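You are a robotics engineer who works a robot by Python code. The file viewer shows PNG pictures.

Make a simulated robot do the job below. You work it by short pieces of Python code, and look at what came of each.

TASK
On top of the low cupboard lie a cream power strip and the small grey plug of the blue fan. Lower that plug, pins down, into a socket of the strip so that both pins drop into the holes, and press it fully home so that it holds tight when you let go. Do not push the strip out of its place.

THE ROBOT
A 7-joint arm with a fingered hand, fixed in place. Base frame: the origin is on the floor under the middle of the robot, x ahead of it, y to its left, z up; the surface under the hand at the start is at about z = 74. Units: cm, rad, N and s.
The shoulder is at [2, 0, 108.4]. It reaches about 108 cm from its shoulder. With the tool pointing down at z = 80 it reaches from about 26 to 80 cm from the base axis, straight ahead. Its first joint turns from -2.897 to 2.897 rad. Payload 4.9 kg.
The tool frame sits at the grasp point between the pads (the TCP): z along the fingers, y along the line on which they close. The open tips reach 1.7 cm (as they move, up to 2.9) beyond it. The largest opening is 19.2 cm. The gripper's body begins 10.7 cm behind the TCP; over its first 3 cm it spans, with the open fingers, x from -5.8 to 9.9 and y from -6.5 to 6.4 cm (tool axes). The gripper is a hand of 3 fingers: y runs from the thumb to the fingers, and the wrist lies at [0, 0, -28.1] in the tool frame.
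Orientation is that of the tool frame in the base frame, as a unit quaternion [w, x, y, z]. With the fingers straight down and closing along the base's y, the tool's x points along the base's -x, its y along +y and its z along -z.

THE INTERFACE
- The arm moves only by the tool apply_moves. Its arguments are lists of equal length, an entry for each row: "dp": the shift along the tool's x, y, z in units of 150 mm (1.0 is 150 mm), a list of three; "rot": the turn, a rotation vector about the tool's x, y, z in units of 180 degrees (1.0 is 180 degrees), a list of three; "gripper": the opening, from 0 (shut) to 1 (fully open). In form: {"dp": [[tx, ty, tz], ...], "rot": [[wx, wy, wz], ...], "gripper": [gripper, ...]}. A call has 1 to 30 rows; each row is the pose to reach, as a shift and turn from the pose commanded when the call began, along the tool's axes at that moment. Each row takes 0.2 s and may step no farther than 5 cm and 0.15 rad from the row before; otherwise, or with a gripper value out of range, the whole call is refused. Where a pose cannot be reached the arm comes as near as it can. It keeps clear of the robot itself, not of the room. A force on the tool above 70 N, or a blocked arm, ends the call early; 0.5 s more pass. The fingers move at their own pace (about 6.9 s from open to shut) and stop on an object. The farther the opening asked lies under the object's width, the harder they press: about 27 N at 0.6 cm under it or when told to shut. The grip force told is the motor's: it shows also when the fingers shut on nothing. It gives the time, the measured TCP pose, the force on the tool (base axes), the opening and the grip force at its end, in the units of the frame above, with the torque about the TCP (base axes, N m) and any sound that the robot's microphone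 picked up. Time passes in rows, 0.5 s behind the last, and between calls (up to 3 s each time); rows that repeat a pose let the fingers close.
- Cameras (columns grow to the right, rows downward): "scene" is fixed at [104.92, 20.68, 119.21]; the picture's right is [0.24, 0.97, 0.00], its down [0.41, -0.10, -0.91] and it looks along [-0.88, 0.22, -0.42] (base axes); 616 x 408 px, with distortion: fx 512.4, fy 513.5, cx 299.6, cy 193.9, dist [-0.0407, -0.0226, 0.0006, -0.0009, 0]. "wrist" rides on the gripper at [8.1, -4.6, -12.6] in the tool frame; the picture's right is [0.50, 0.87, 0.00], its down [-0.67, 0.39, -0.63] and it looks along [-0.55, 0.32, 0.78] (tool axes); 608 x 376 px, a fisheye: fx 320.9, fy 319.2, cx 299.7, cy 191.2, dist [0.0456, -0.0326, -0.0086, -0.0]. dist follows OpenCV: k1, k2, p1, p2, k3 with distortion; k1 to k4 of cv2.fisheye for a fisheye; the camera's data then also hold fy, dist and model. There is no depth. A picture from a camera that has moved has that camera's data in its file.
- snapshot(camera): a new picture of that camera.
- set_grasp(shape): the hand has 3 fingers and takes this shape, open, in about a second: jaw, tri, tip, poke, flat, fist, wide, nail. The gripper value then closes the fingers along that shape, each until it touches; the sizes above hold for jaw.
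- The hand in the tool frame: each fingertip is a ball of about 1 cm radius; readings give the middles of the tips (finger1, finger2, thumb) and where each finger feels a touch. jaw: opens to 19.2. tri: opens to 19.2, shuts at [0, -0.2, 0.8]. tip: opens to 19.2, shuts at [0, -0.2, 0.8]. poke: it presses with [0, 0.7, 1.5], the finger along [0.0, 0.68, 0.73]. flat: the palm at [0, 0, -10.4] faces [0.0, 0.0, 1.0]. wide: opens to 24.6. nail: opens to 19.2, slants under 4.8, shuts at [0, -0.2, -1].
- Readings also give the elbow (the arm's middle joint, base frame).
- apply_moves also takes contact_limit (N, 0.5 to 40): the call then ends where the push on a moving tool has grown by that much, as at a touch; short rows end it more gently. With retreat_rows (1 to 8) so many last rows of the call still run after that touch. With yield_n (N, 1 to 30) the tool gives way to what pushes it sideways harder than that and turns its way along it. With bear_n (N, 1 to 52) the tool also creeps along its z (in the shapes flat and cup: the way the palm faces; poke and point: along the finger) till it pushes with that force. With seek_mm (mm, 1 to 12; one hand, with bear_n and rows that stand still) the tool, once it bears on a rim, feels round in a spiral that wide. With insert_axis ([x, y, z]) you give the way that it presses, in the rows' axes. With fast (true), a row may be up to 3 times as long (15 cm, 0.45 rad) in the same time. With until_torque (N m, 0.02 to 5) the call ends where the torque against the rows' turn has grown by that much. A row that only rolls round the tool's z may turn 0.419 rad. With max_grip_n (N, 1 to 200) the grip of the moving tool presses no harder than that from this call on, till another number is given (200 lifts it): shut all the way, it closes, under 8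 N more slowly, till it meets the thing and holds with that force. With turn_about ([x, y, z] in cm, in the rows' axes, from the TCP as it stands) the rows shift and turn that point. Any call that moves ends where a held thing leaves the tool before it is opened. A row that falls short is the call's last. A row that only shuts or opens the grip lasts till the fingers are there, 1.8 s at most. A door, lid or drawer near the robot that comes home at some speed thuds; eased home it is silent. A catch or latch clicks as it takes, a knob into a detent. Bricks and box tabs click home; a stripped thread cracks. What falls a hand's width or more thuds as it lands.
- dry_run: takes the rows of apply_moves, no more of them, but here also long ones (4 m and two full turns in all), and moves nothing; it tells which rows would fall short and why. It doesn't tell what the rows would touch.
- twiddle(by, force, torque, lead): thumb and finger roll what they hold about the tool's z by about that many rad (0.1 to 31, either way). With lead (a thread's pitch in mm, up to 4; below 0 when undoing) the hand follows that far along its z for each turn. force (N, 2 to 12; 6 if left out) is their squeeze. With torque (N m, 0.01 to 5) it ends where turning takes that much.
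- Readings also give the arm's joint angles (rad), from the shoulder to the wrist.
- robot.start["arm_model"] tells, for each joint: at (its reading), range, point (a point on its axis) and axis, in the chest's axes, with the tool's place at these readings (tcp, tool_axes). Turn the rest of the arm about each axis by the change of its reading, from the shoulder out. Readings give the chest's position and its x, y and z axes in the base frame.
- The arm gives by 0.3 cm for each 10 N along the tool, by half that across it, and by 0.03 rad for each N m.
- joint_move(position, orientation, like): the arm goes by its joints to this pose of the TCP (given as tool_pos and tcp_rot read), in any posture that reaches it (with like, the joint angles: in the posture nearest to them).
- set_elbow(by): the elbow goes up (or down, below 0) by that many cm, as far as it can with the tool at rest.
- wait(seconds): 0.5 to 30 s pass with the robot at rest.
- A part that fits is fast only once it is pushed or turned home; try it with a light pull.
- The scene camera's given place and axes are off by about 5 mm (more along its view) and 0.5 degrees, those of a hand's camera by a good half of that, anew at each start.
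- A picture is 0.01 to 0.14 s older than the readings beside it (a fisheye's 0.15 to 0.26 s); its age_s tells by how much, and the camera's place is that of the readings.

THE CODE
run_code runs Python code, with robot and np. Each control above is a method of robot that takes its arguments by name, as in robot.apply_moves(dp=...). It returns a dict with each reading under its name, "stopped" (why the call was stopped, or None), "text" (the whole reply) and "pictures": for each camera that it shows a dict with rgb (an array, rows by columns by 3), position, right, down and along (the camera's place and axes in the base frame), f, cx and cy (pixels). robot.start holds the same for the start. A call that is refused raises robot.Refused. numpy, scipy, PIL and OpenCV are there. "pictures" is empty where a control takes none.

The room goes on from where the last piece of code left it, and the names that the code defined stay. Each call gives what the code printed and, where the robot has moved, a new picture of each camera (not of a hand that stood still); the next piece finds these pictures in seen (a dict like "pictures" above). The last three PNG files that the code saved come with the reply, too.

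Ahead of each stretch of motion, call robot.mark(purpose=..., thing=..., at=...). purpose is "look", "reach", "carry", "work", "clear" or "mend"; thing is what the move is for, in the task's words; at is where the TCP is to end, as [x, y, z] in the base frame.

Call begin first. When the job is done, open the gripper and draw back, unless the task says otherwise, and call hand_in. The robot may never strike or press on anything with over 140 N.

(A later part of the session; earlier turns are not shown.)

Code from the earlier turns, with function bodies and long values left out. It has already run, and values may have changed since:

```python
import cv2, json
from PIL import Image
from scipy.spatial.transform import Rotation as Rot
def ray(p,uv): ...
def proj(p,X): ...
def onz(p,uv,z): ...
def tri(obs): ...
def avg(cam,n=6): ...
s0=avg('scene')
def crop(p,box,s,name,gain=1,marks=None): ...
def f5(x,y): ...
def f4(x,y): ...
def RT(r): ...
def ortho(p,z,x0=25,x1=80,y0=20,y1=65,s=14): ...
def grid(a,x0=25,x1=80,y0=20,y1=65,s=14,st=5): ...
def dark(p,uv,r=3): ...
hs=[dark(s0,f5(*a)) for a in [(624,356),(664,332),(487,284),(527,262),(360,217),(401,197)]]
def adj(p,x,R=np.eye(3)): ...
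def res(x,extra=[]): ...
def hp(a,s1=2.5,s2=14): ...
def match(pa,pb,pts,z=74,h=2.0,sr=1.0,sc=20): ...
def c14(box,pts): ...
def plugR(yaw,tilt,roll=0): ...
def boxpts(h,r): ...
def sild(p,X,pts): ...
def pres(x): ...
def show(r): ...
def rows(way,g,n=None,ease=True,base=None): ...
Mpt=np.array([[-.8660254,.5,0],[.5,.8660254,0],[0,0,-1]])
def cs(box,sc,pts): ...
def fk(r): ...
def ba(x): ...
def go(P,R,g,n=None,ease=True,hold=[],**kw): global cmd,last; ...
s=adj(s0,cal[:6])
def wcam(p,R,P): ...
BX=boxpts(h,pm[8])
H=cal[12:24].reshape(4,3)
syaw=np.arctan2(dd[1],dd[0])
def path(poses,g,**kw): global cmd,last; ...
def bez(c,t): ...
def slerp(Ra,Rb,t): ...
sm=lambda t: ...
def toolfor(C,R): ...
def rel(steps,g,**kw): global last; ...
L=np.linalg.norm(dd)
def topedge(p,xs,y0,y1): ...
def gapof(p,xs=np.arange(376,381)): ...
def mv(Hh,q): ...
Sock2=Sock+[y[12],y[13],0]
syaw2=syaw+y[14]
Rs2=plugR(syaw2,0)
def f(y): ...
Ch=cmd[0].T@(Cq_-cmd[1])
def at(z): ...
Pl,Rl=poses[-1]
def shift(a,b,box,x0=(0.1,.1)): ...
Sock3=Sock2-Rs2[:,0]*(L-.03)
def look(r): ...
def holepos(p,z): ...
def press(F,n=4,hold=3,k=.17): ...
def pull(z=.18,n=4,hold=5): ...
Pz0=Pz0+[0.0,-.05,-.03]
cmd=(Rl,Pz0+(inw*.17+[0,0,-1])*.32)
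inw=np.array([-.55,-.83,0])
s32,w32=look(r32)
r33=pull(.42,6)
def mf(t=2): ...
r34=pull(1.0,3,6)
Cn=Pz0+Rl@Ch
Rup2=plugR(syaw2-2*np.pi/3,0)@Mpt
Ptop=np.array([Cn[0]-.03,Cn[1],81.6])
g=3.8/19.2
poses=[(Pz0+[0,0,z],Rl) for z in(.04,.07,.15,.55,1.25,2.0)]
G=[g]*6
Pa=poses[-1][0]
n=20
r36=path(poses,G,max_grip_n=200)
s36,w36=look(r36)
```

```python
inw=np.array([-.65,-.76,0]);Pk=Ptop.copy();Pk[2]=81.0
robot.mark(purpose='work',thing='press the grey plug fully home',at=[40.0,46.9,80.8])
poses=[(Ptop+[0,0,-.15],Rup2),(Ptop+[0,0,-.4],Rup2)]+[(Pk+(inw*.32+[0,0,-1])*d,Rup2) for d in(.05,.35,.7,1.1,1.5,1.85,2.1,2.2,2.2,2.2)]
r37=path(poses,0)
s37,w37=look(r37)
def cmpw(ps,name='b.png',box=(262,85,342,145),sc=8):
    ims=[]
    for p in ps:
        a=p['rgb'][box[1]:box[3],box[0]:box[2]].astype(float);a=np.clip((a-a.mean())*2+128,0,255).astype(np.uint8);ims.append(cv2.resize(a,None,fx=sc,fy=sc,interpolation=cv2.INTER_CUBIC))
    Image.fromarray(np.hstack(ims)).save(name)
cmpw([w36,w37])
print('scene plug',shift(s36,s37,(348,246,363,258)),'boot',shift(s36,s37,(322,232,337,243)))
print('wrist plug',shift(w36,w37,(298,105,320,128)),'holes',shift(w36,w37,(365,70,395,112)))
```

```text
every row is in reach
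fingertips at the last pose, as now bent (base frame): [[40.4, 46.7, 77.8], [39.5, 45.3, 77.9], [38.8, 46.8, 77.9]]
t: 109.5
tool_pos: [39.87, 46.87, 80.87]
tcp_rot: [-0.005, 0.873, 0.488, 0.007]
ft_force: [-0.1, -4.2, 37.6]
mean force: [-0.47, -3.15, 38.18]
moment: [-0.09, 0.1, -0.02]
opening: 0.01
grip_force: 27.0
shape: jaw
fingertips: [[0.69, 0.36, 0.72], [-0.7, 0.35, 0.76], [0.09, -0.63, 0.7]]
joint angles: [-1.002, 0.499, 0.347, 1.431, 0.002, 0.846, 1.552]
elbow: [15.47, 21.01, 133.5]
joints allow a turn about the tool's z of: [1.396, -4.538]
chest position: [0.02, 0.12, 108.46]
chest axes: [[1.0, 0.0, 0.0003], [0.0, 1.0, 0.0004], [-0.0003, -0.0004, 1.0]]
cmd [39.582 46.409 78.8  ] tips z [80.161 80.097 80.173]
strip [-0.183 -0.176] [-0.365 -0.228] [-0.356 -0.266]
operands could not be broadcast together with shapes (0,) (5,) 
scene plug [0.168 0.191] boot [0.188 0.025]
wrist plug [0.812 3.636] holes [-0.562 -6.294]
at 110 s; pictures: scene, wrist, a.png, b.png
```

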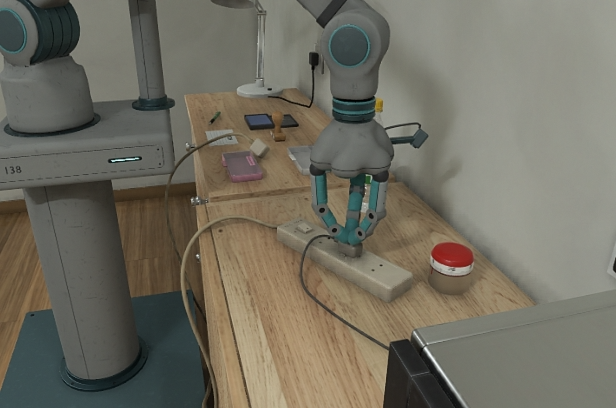

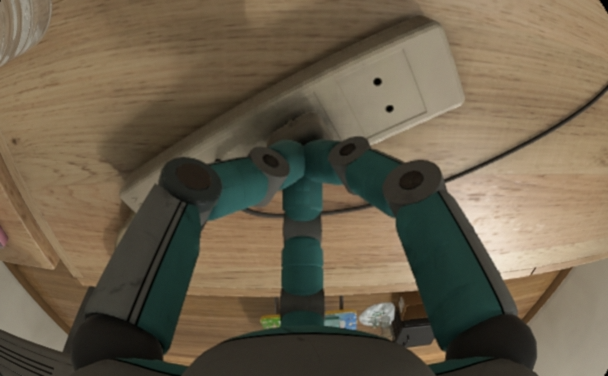

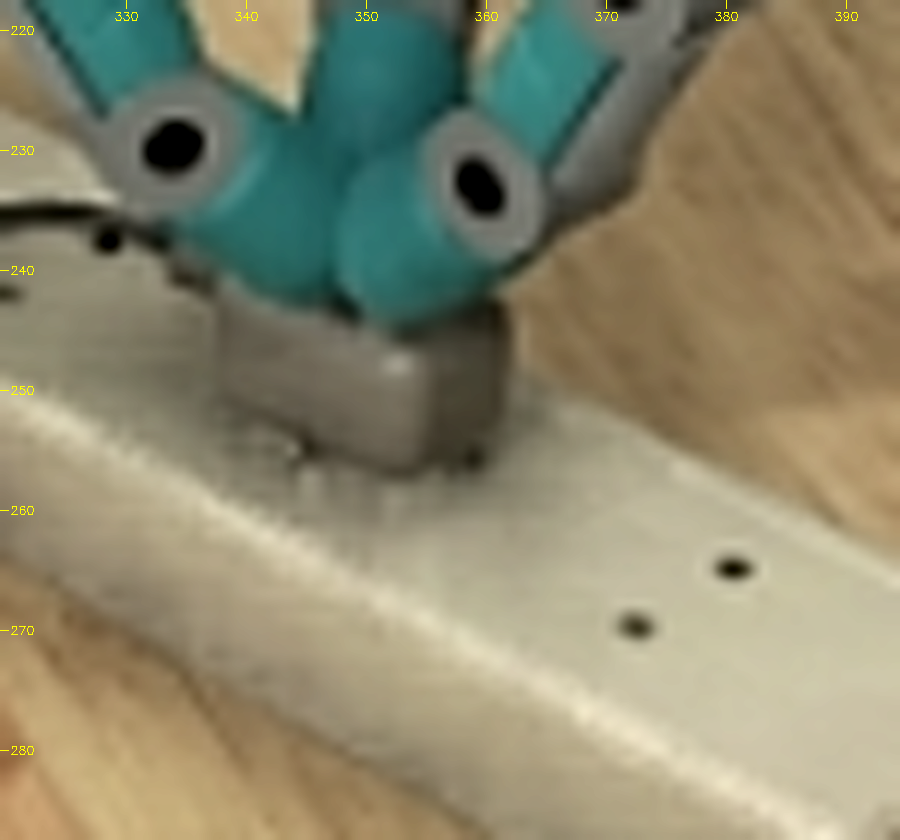

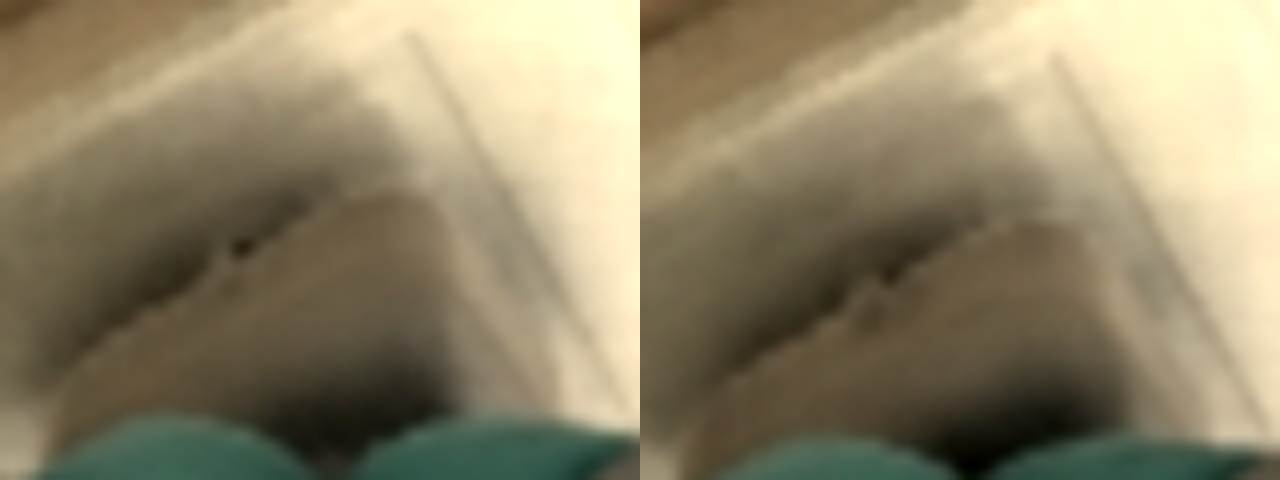

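```python
Pc=cmd[1].copy();d_=np.array([-.3,-.52,-1.3])
r38=path([(Pc+d_*t,Rup2) for t in(.12,.32,.55,.77,.92,1,1,1,1)],0)
s38,w38=look(r38)
cmpw([w37,w38])
print('scene plug',shift(s37,s38,(348,246,363,258)),'boot',shift(s37,s38,(322,232,337,243)))
print('wrist plug',shift(w37,w38,(298,108,320,131)),'holes',dark(w38,(378,82),7)-dark(w37,(378,82),7))
```

```text
every row is in reach
fingertips at the last pose, as now bent (base frame): [[39.9, 46.1, 76.7], [39.2, 45.0, 76.7], [38.6, 46.1, 76.7]]
t: 111.4
tool_pos: [39.87, 46.85, 80.85]
tcp_rot: [-0.009, 0.874, 0.486, 0.009]
ft_force: [-2.3, -1.7, 60.6]
mean force: [-2.11, -1.88, 60.46]
moment: [-0.13, 0.2, 0.02]
opening: 0.01
grip_force: 26.5
shape: jaw
fingertips: [[0.69, 0.36, 0.72], [-0.7, 0.35, 0.76], [0.09, -0.63, 0.7]]
touch: [-, -, [-0.21, -0.37, 1.07]]
joint angles: [-1.0, 0.494, 0.351, 1.436, 0.005, 0.836, 1.552]
elbow: [15.35, 20.91, 133.78]
joints allow a turn about the tool's z of: [1.396, -4.538]
chest position: [-0.1, -0.07, 108.45]
chest axes: [[1.0, 0.0, 0.0006], [0.0, 1.0, 0.0006], [-0.0006, -0.0006, 1.0]]
cmd [39.282 45.889 77.5  ] tips z [80.145 80.071 80.157]
strip [-0.106 -0.241] [-0.427 -0.21 ] [-0.238 -0.392]
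operands could not be broadcast together with shapes (0,) (5,) 
scene plug [-0.061 -0.032] boot [-0.068  0.011]
wrist plug [ 0.137 -0.016] holes [-0.346 -0.164]
at 111 s; pictures: scene, wrist, a.png, b.png
```

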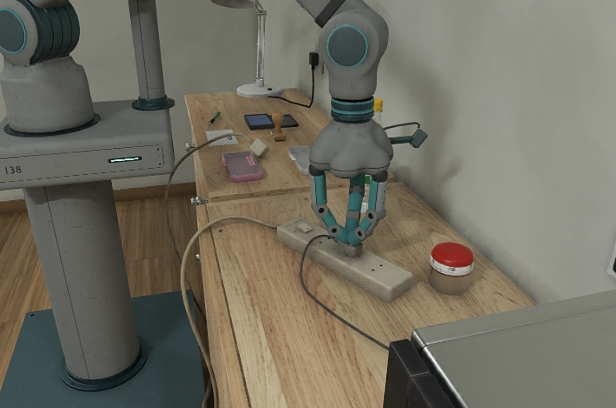

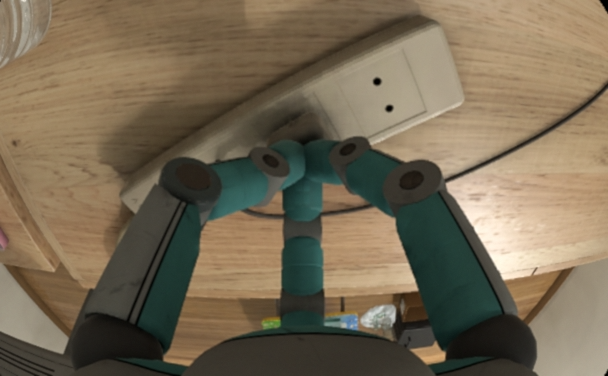

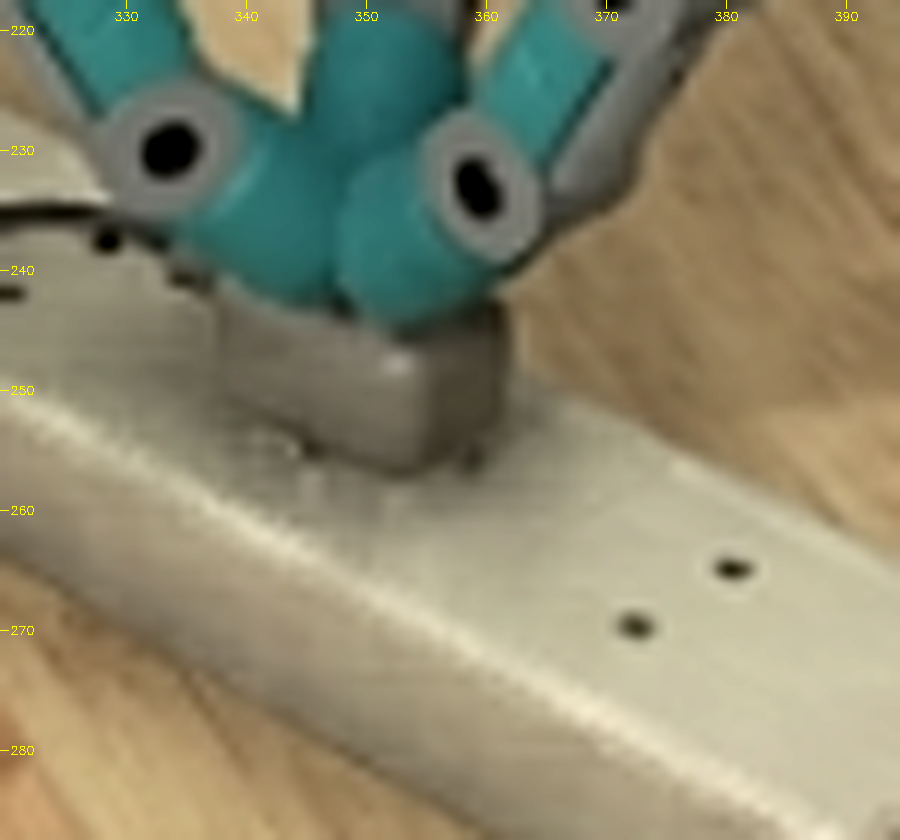

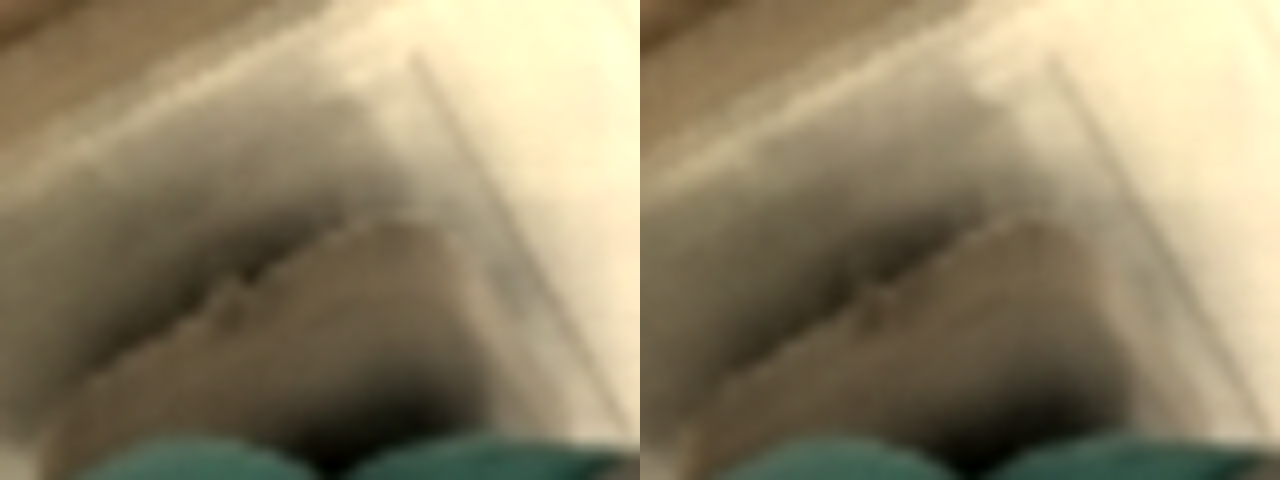

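```python
Pc=cmd[1].copy();Cn=np.array([40.0,46.95,0]);Pgr=Cn+Rs2@[1.55,0,0];Pgr[2]=79.06
Pu=Ptop+[0,0,-.25];g=4.3/19.2
robot.mark(purpose='reach',thing='grey plug, for a light test pull',at=Pgr.round(1).tolist())
poses=[(Pc+(Pk-Pc)*t,Rup2) for t in(.12,.38,.68,.9,1)]+[(Pu,Rup2)];G=[0]*6
for t,z in((.05,81.6),(.15,81.65),(.3,81.65),(.45,81.6),(.6,81.5),(.75,81.4),(.88,81.2),(.97,80.9),(1,80.4),(1,79.8),(1,79.3),(1,Pgr[2])):
    P=Pu+(Pgr-Pu)*t;P[2]=z;poses.append((P,Rup2));G.append(g)
r39=path(poses,G)
s39,w39=look(r39)
v=wcam(w39,Rup2,Pgr)
hh=np.array([onz(v,dark(w39,u,7),76.76) for u in proj(v,[Sock2+Rs2@[0,.95,0],Sock2+Rs2@[0,-.95,0]])]);print(hh,(hh.mean(0)-Pgr)@Rs2-[L,0,0])
crop(w39,(220,60,400,240),5,'b.png',1.4,proj(v,BX@Rs2.T+Cn+[0,0,77.9]))
```

```text
every row is in reach
fingertips at the last pose, as now bent (base frame): [[42.0, 47.9, 78.3], [41.3, 46.7, 78.3], [40.7, 47.9, 78.3]]
t: 115.5
tool_pos: [41.25, 47.48, 78.87]
tcp_rot: [-0.001, 0.874, 0.485, -0.001]
ft_force: [-0.2, 0.7, -0.4]
moment: [0.0, 0.01, -0.02]
opening: 4.19
grip_force: 0.0
shape: jaw
fingertips: [[2.66, 1.55, 0.66], [-2.67, 1.6, 0.76], [0.01, -3.17, 0.8]]
joint angles: [-0.99, 0.578, 0.34, 1.356, 0.005, 0.867, 1.545]
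elbow: [16.54, 22.35, 131.4]
joints allow a turn about the tool's z of: [1.396, -4.538]
chest position: [0.02, -0.02, 108.42]
chest axes: [[1.0, 0.0, 0.0], [0.0, 1.0, -0.0001], [0.0, 0.0001, 1.0]]
cmd [41.366 47.682 79.06 ] tips z [78.204 78.108 78.079]
strip [-0.064 -0.276] [-0.388 -0.574] [-0.231 -0.412]
edge 236.59165786878984 [0.274]
[[44.32  50.339 76.76 ]
 [45.334 49.27  76.76 ]] [-1.453  0.238 -2.3  ]
at 115 s; pictures: scene, wrist, a.png, b.png
```

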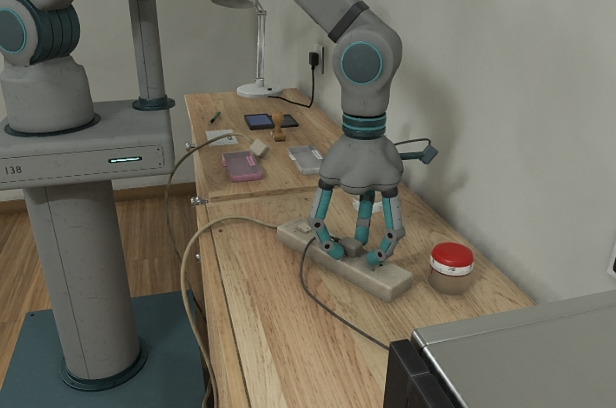

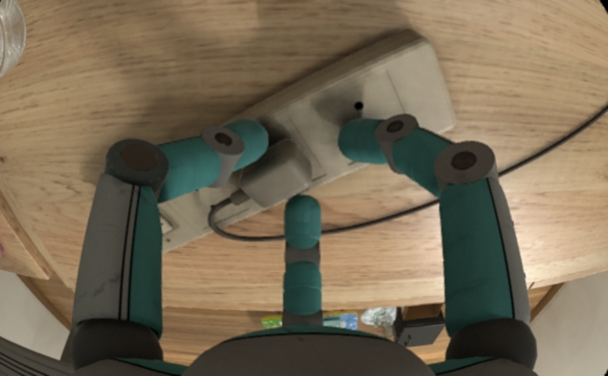

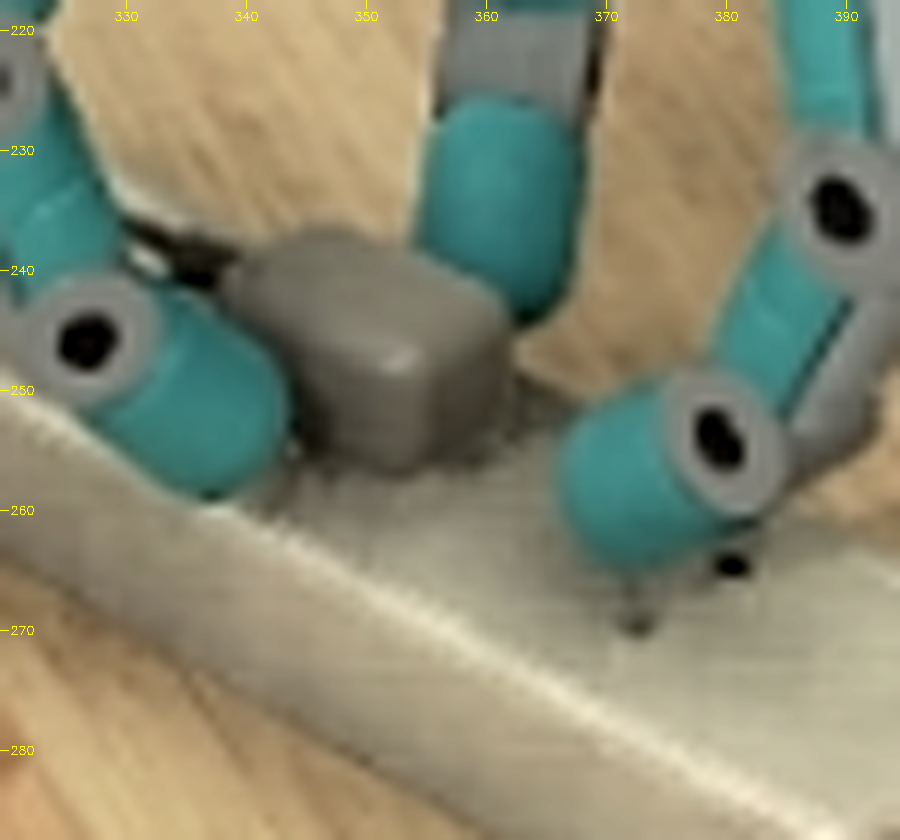

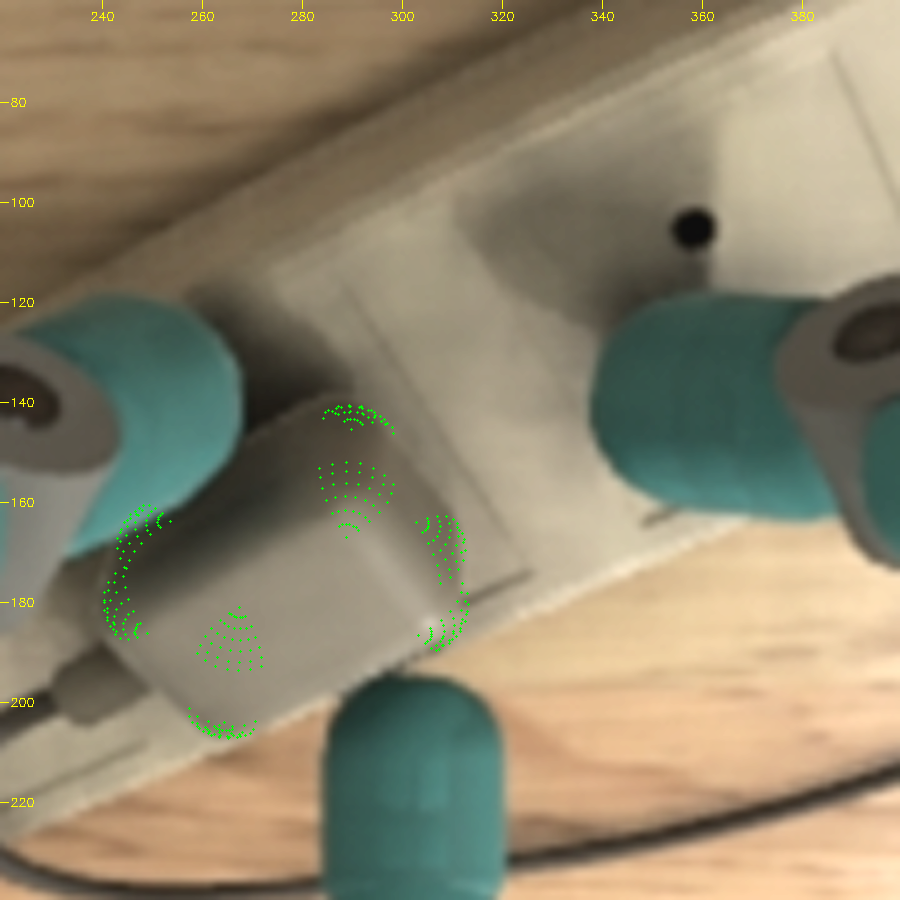

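```python
s39=avg('scene',24);w39=avg('wrist',16)
crop(s39,(326,226,372,266),22,'a.png',2.2)
crop(w39,(222,125,322,215),10,'b.png',2.2)
print(s39['rgb'][232:242,345:356,0]);print(s32['rgb'][232:242,345:356,0])
```

```text
[[128 130 134 135 132 131 135 139 139 129  76]
 [119 122 129 134 132 130 131 134 135 126  73]
 [117 121 127 132 133 129 128 127 128 113  66]
 [117 122 126 127 132 131 127 127 126  97  58]
 [106 107 108 110 120 131 129 125 124  89  53]
 [ 88  87  87  88  96 110 119 116 111  77  50]
 [ 86  87  89  89  91  91  98 100  98  73  51]
 [ 86  88  90  89  90  92  93  97  97  90  80]
 [ 83  86  89  91  90  91  92  94  94  94  92]
 [ 84  88  91  94  94  94  93  94  94  94  94]]
[[130 130 134 135 131 131 135 140 141 138 133]
 [120 122 129 134 132 129 132 135 138 139 137]
 [118 121 127 132 134 130 130 129 132 136 138]
 [120 125 127 130 134 133 128 129 131 135 138]
 [109 104 100 105 119 134 132 129 130 131 134]
 [ 77  67  61  64  77  99 121 129 127 126 129]
 [ 62  62  63  63  61  62  78  99 114 122 127]
 [ 61  62  63  64  63  61  62  68  82  98 118]
 [ 51  60  62  63  63  62  62  63  73  80  86]
 [ 61  58  60  61  62  62  63  65  76  81  84]]
at 115 s; pictures: a.png, b.png
```

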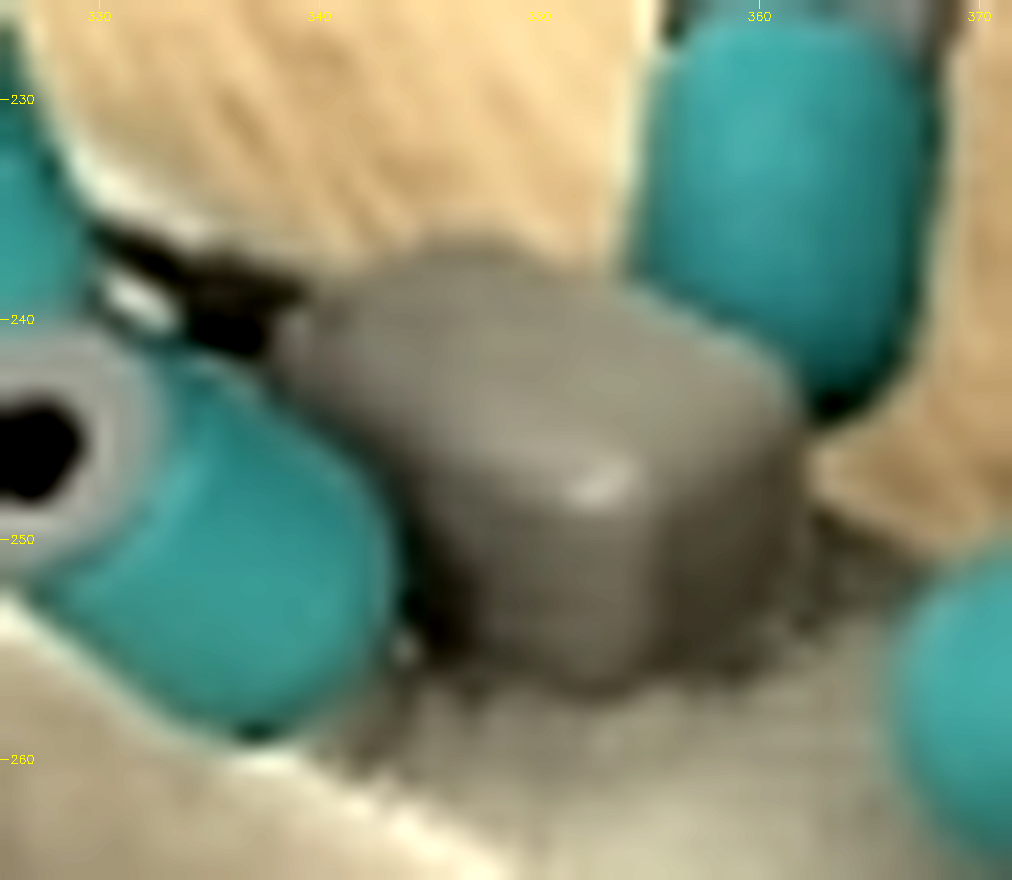

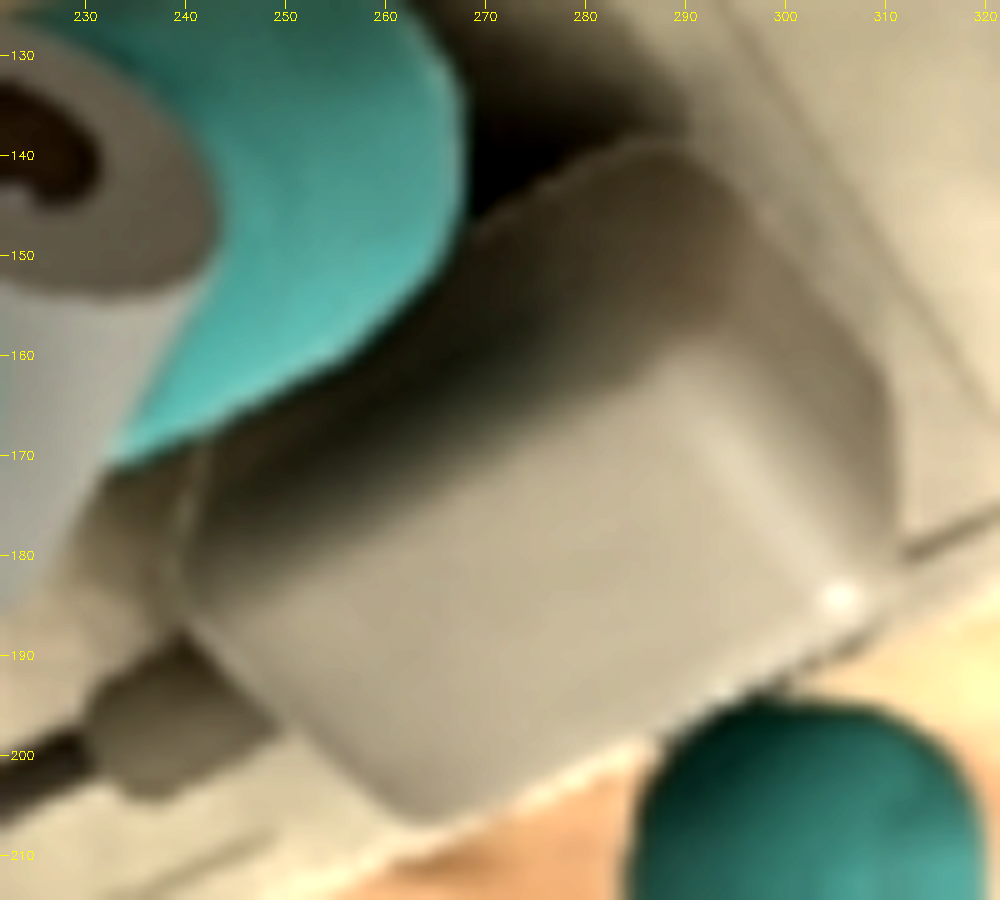

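```python
Pgr=Pgr+Rs2@[.03,.04,.1]
robot.mark(purpose='work',thing='light test pull on the grey plug',at=(Pgr+[0,0,.25]).round(1).tolist())
r40=path([(Pgr,Rup2)]*3,0,max_grip_n=12)
s40=avg('scene',10);w40=avg('wrist',8)
r41=path([(Pgr+[0,0,z],Rup2) for z in(.08,.16,.22,.22,.22,.22,.22,.22)],0)
s41,w41=look(r41)
cmpw([w39,w40,w41],box=(215,95,375,225),sc=3)
for p in(s39,s40,s41): print(p['rgb'][232:240,345:353,0])
for p in(w39,w40,w41): print(dark(p,(358,105),7),shift(w39,p,(226,186,250,208)))
```

```text
every row is in reach
fingertips at the last pose, as now bent (base frame): [[44.1, 49.1, 78.3], [41.3, 44.5, 78.3], [38.7, 49.2, 78.3]]
t: 116.6
tool_pos: [41.25, 47.49, 78.89]
tcp_rot: [-0.001, 0.874, 0.485, -0.001]
ft_force: [-1.1, 0.0, 0.4]
mean force: [-0.21, -0.11, 0.31]
moment: [0.0, -0.01, 0.01]
opening: 2.62
grip_force: 0.2
shape: jaw
fingertips: [[1.39, 0.85, 0.78], [-2.17, 1.31, 0.87], [-0.02, -2.65, 0.8]]
touch: [-, [-1.85, 0.5, 0.78], [-0.32, -1.8, 0.75]]
joint angles: [-0.99, 0.578, 0.34, 1.356, 0.005, 0.867, 1.545]
elbow: [16.54, 22.35, 131.4]
joints allow a turn about the tool's z of: [1.396, -4.538]
chest position: [0.03, -0.02, 108.42]
chest axes: [[1.0, 0.0, -0.0001], [0.0, 1.0, -0.0001], [0.0001, 0.0001, 1.0]]
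every row is in reach
fingertips at the last pose, as now bent (base frame): [[42.7, 48.4, 78.5], [41.3, 45.0, 78.5], [39.1, 49.0, 78.5]]
t: 118.7
tool_pos: [41.33, 47.52, 79.28]
tcp_rot: [-0.001, 0.874, 0.485, -0.001]
ft_force: [0.1, -0.2, -1.4]
mean force: [-0.03, 0.02, -0.63]
moment: [0.01, -0.03, -0.02]
opening: 2.33
grip_force: 12.0
shape: jaw
fingertips: [[0.52, 0.4, 0.54], [-1.9, 1.18, 0.69], [0.04, -2.38, 0.73]]
touch: [[-0.04, 0.04, 0.74], [-1.6, 0.47, 0.67], [-0.3, -1.74, 0.73]]
joint angles: [-0.988, 0.576, 0.339, 1.356, 0.005, 0.871, 1.545]
elbow: [16.45, 22.21, 131.15]
joints allow a turn about the tool's z of: [1.396, -4.538]
chest position: [0.03, -0.02, 108.42]
chest axes: [[1.0, 0.0, -0.0001], [0.0, 1.0, -0.0001], [0.0001, 0.0001, 1.0]]
cmd [41.374 47.731 79.38 ] tips z [78.739 78.588 78.556]
strip [-0.271 -0.139] [-0.61  -0.077] [-0.306 -0.272]
edge 235.10961992105607 [0.573]
[[128 130 134 135 132 131 135 139]
 [119 122 129 134 132 130 131 134]
 [117 121 127 132 133 129 128 127]
 [117 122 126 127 132 131 127 127]
 [106 107 108 110 120 131 129 125]
 [ 88  87  87  88  96 110 119 116]
 [ 86  87  89  89  91  91  98 100]
 [ 86  88  90  89  90  92  93  97]]
[[130 132 136 137 134 133 137 141]
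 [120 124 131 136 135 132 134 137]
 [118 122 129 134 136 132 132 130]
 [117 123 128 131 136 134 131 130]
 [ 98 103 107 112 123 134 133 129]
 [ 76  83  84  85  94 110 121 121]
 [ 75  84  85  86  86  87  94  99]
 [ 76  84  86  85  85  87  88  90]]
[[130 132 136 136 134 132 137 140]
 [121 124 132 138 136 132 133 136]
 [120 124 128 136 137 133 132 130]
 [ 82  80  94 113 128 131 131 129]
 [ 76  77  82  86  88 100 114 117]
 [ 77  78  82  87  85  86  88  93]
 [ 77  79  84  87  87  88  88  88]
 [ 76  83  87  89  88  88  88  89]]
[357.318 107.015] [-0. -0.]
[359.192 105.995] [1.331 1.106]
[357.946 104.629] [29.654  1.094]
at 119 s; pictures: scene, wrist, a.png, b.png
```

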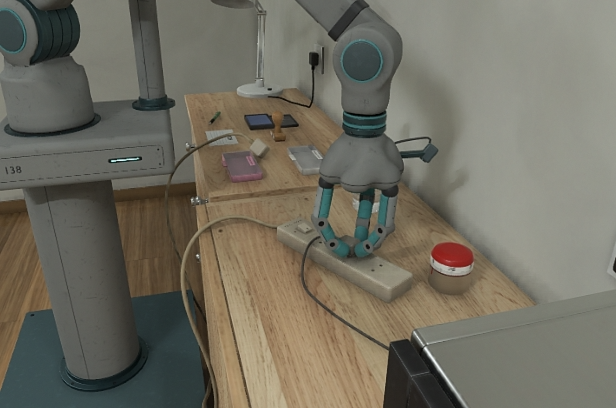

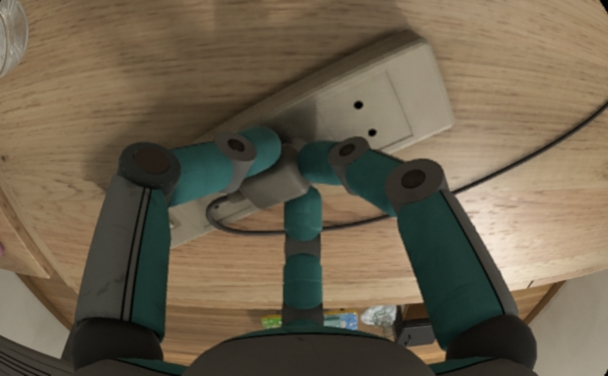

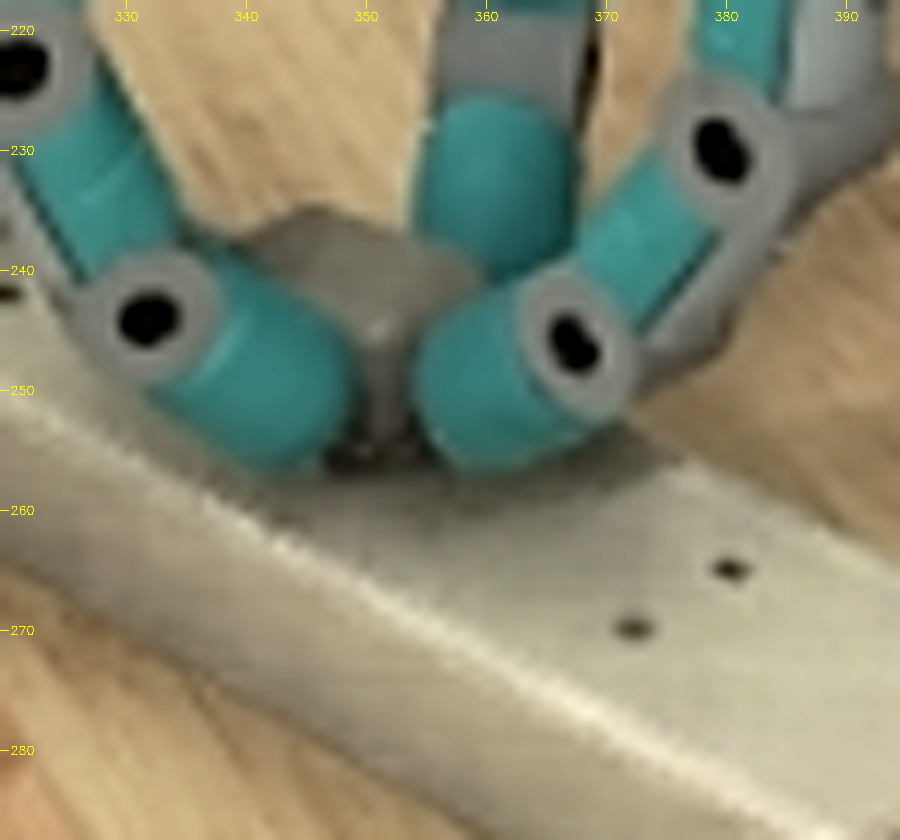

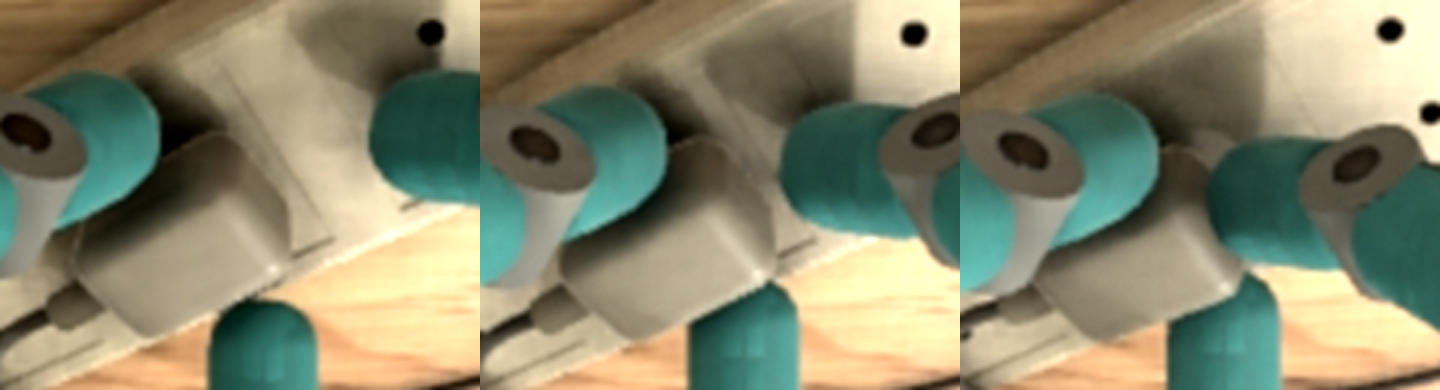

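```python
hs41=np.array([dark(s41,u+[-2,-1.2]) for u in hs[:2]]);dS=np.mean([onz(s,a,76.76)-onz(s,b,76.76) for a,b in zip(hs41,hs[:2])],0)
shf=shift(s0,s41,(282,220,304,238),(-1,-1));dF=onz(s,np.array([293,229.])+shf,76.8)-onz(s,(293,229),76.8);print(dS,dF)
back=-(dS*.7+dF*.3)+Rs2[:,0]*.15
Pc=cmd[1].copy()
Rh_=Rup2.T@plugR(syaw2,np.radians(5.5));Ch_=Rup2.T@(Rs2@[-1.92,0,-1.0])
SockM=H[2:].mean(0);Rf=plugR(syaw+np.pi,0)
poses=[(Pc+back*t,Rup2) for t in(.2,.6,.92,1)]+[(Pc+back+[0,0,z],Rup2) for z in(.25,.8,1.5,2.3)]
C0=poses[-1][0]+Rup2@Ch_;C1=SockM+[0,0,2.8+1.0];n=22
for i in range(1,n+1):
    u=i/n;t=.75*sm(u)+.25*u;Rp_=plugR(syaw2+(syaw+np.pi-syaw2)*t,np.radians(5.5)*(1-sm(u)))
    C=C0+(C1-C0)*t+[0,0,2.4*np.sin(np.pi*u**.7)];Rt_=Rp_@Rh_.T;poses.append((C-Rt_@Ch_,Rt_))
print(max(np.linalg.norm(Rot.from_matrix(a[1].T@b[1]).as_rotvec()) for a,b in zip(poses,poses[1:])))
# slower turn, split in two calls
poses=poses[:8];n=28;p2=[]
for i in range(1,n+1):
    u=i/n;t=.6*sm(u)+.4*u;Rp_=plugR(syaw2+(syaw+np.pi-syaw2)*t,np.radians(5.5)*(1-sm(u)))
    C=C0+(C1-C0)*t+[0,0,2.4*np.sin(np.pi*u**.7)];Rt_=Rp_@Rh_.T;p2.append((C-Rt_@Ch_,Rt_))
print(max(np.linalg.norm(Rot.from_matrix(a[1].T@b[1]).as_rotvec()) for a,b in zip(p2,p2[1:])),p2[-1][0])
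robot.mark(purpose='mend',thing='lift the grey plug clear and turn it round over the socket',at=p2[-1][0].round(1).tolist())
r42=path(poses,0,max_grip_n=20)
r43=path(p2,0)
s43=avg('scene',16);w43=avg('wrist',8)
crop(s43,(322,212,382,267),17,'a.png',2.0)
crop(w43,(200,70,400,240),5,'b.png',1.6)
```

```text
[-0.387 -0.18   0.   ] [-0.359 -0.133  0.   ]
0.19570115785335646
0.1455445663098125 [38.665 46.205 81.365]
every row is in reach
fingertips at the last pose, as now bent (base frame): [[42.5, 48.1, 81.0], [41.8, 45.6, 80.9], [39.8, 49.1, 80.9]]
t: 120.8
tool_pos: [41.82, 47.86, 81.6]
tcp_rot: [-0.001, 0.874, 0.485, -0.001]
ft_force: [0.0, 0.5, 0.3]
moment: [-0.02, -0.03, -0.04]
opening: 2.35
grip_force: 19.8
shape: jaw
fingertips: [[0.52, 0.4, 0.54], [-1.9, 1.18, 0.69], [0.0, -2.28, 0.6]]
touch: [[-0.03, -0.02, 0.64], [-1.53, 0.59, 0.73], [-0.34, -1.72, 0.69]]
joint angles: [-0.986, 0.559, 0.321, 1.346, 0.003, 0.916, 1.541]
elbow: [16.42, 21.56, 132.24]
joints allow a turn about the tool's z of: [1.396, -4.538]
chest position: [0.03, -0.02, 108.42]
chest axes: [[1.0, 0.0, -0.0001], [0.0, 1.0, -0.0001], [0.0001, 0.0001, 1.0]]
every row is in reach
fingertips at the last pose, as now bent (base frame): [[38.0, 45.8, 80.6], [38.7, 48.3, 80.7], [40.6, 44.9, 80.8]]
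t: 126.9
tool_pos: [38.64, 46.13, 81.2]
tcp_rot: [0.046, -0.481, 0.876, 0.0]
ft_force: [-0.5, -0.3, -0.6]
moment: [0.0, 0.02, -0.05]
opening: 2.35
grip_force: 20.3
shape: jaw
fingertips: [[0.58, 0.35, 0.62], [-1.93, 1.17, 0.7], [0.0, -2.28, 0.6]]
touch: [[-0.05, 0.02, 0.77], [-1.62, 0.57, 0.65], [-0.27, -1.66, 0.64]]
joint angles: [-1.04, 0.387, 0.4, 1.545, -0.073, 0.731, -1.484]
elbow: [13.45, 19.4, 134.89]
joints allow a turn about the tool's z of: [4.363, -1.396]
chest position: [0.02, -0.02, 108.42]
chest axes: [[1.0, 0.0, 0.0], [0.0, 1.0, -0.0001], [0.0, 0.0001, 1.0]]
at 127 s; pictures: scene, wrist, a.png, b.png
```

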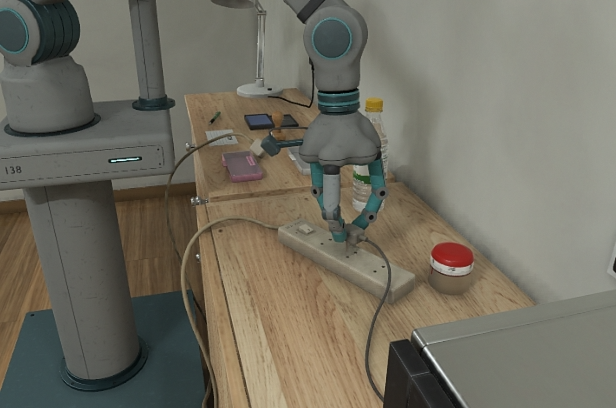

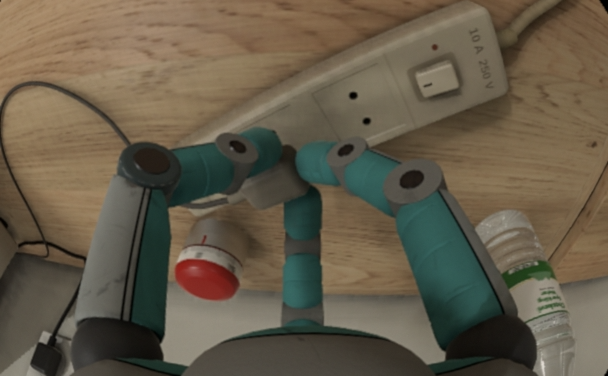

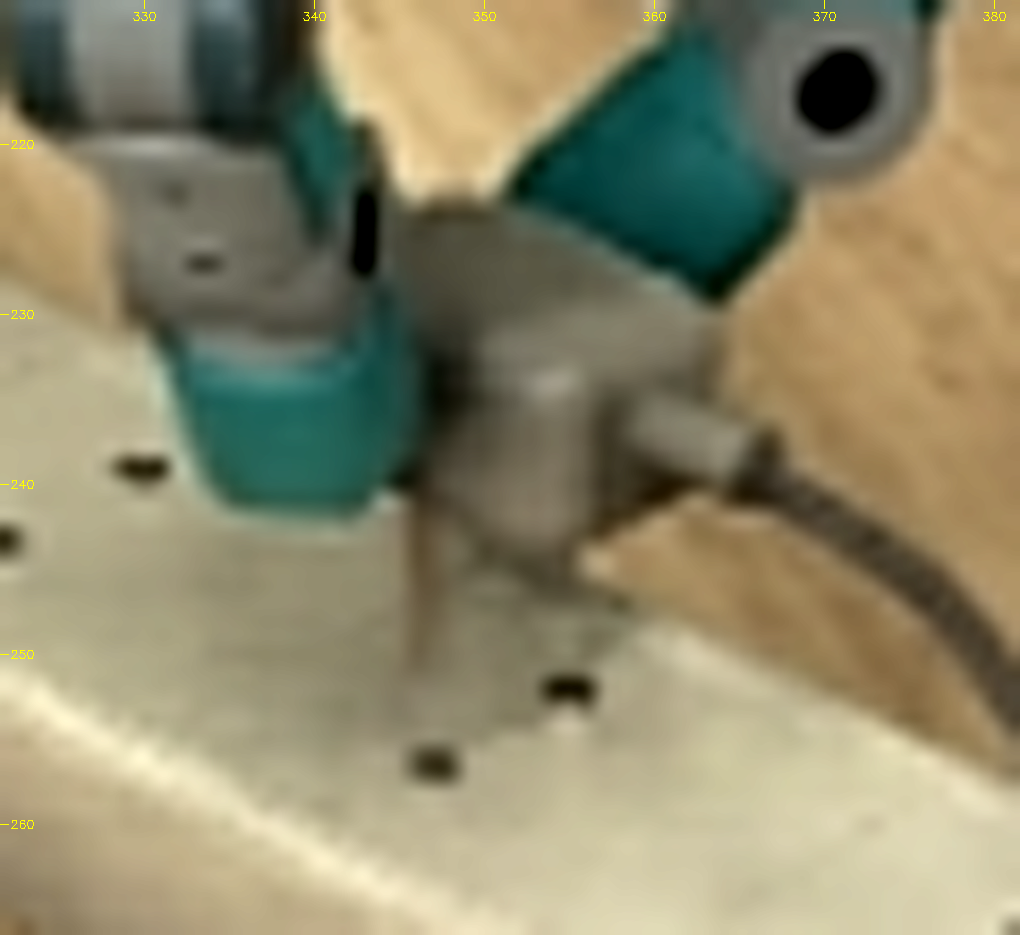

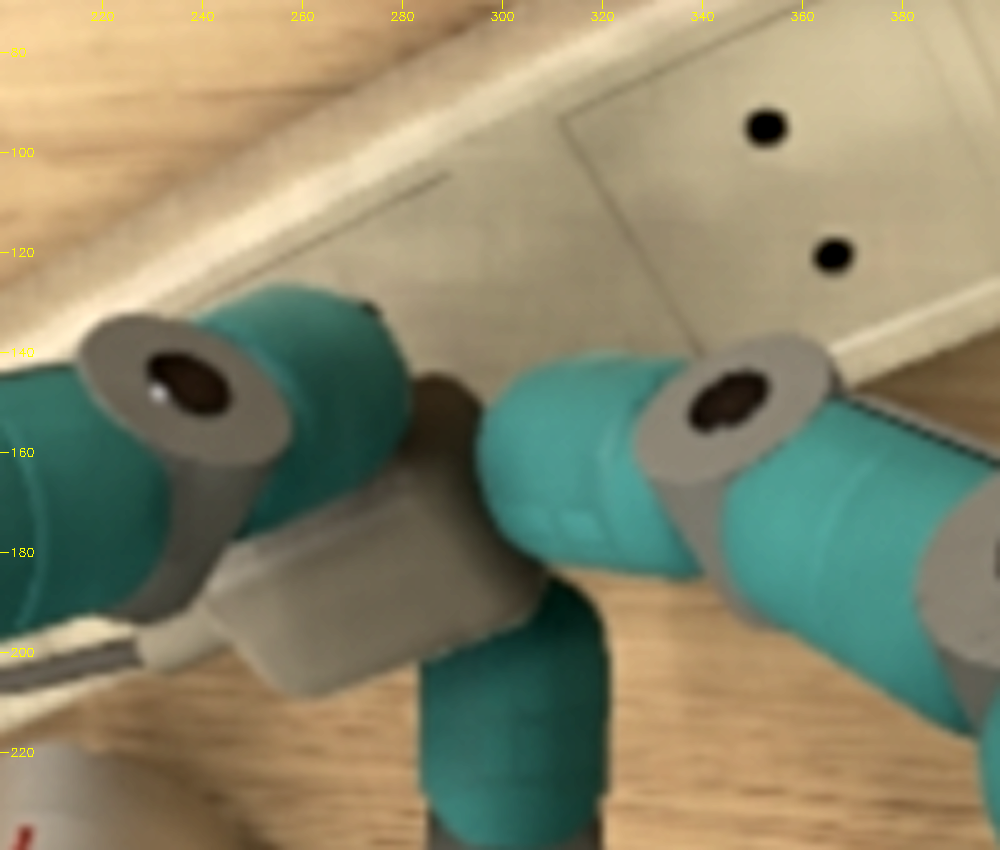

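```python
s43=avg('scene',30)
crop(s43,(336,218,376,262),24,'a.png',2.4)
crop(w43,(222,130,322,220),10,'b.png',2.0)
print(s43['rgb'][240:258,343:359].astype(int)[...,0]-s43['rgb'][240:258,343:359].astype(int)[...,1]);print(s43['rgb'][240:258,343:359,1])
hs43=np.array([dark(s43,u) for u in hs]);print(hs43-np.array(hs))
hw43=np.array([dark(w43,(352.7,95),6),dark(w43,(366,120.5),6)]);print(hw43)
```

```text
[[-21 -13  -4   1   3   3   4   4   4   4   5   5   5   4   4   4]
 [-14  -6   0   4   4   4   4   4   4   5   5   5   5   5   5   4]
 [ -5   0   4   7   6   5   4   4   5   5   5   5   5   5   6   7]
 [  1   3   6   8   7   5   3   3   4   5   5   5   6   6   9  10]
 [  2   4   6   7   7   5   3   3   3   4   4   5   6   8  11  12]
 [  3   4   6   7   7   4   3   3   2   3   4   4   5   8  10  12]
 [  3   4   5   7   7   5   3   3   3   3   3   3   4   5   7   9]
 [  3   4   5   7   6   4   3   3   2   2   3   3   2   3   4   5]
 [  3   4   5   6   6   5   3   2   2   3   3   2   3   2   2   3]
 [  3   4   5   6   6   5   3   2   3   2   3   3   3   2   3   2]
 [  3   3   4   6   6   4   3   3   3   3   2   3   3   2   3   3]
 [  3   3   5   5   5   4   3   3   3   3   3   3   3   3   3   3]
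 [  3   4   4   4   4   4   3   3   3   3   3   3   2   3   4   4]
 [  3   3   4   3   3   3   3   2   3   3   3   3   4   4   4   5]
 [  4   4   3   4   4   3   3   3   3   4   4   4   4   4   4   4]
 [  4   4   3   4   4   3   4   3   4   4   4   4   4   4   5   5]
 [  4   4   4   4   3   4   4   4   4   4   4   4   4   4   5   4]
 [  4   4   4   4   4   3   4   4   4   5   5   5   5   4   5   5]]
[[ 73  72  49  48  61  72  76  81  85  89  89  90  82  74  58  60]
 [ 77 108  91  61  61  67  75  82  86  91  91  92  85  77  61  61]
 [ 99 100  91  67  68  72  71  79  86  92  92  93  86  75  58  61]
 [105 101  92  70  75  81  76  74  77  83  85  86  76  72  68  91]
 [102  99  94  72  76  85  81  68  72  73  74  73  71  96 103 101]
 [103 101  94  75  76  82  78  76  76  68  66  70  73  99 112 101]
 [102 100  95  78  75  81  86  89  88  81  70  69  70  79  86  94]
 [102 100  94  80  78  86  88  86  86  83  81  78  80  81  82  74]
 [ 98  95  93  82  81  88  94  93  91  86  91  95  96  92  93  93]
 [ 97  99  94  82  85  91  96  94  93  92  90  96  97  89  89  98]
 [ 97  96  94  83  87  91  96  95  94  92  92  95  97  90  97 108]
 [ 97  96  91  88  90  93  97  97  93  93  95  86  83  90 111 115]
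 [ 99  96  94  96  96  97  99  99  96  95  88  48  40  50 104 115]
 [ 99  97  94  99 101 102 102 100  96  96  94  84  92  79 111 114]
 [101  99  97  98 102 101 101 100  97  96  99 116 126 114 110 113]
 [106 104 103 100  99  99 103 104 112 115 114 119 124 118 111 112]
 [114 114 106  77  63  74 111 117 117 118 119 121 124 121 118 121]
 [115 114 108  80  63  70 110 118 119 119 120 122 124 123 121 122]]
[[ 0.1    0.13 ]
 [ 0.699 -0.121]
 [ 0.034 -0.258]
 [-0.114 -0.232]
 [-0.054  0.159]
 [ 3.776 -0.94 ]]
[[352.749  95.143]
 [366.207 120.735]]
at 127 s; pictures: a.png, b.png
```

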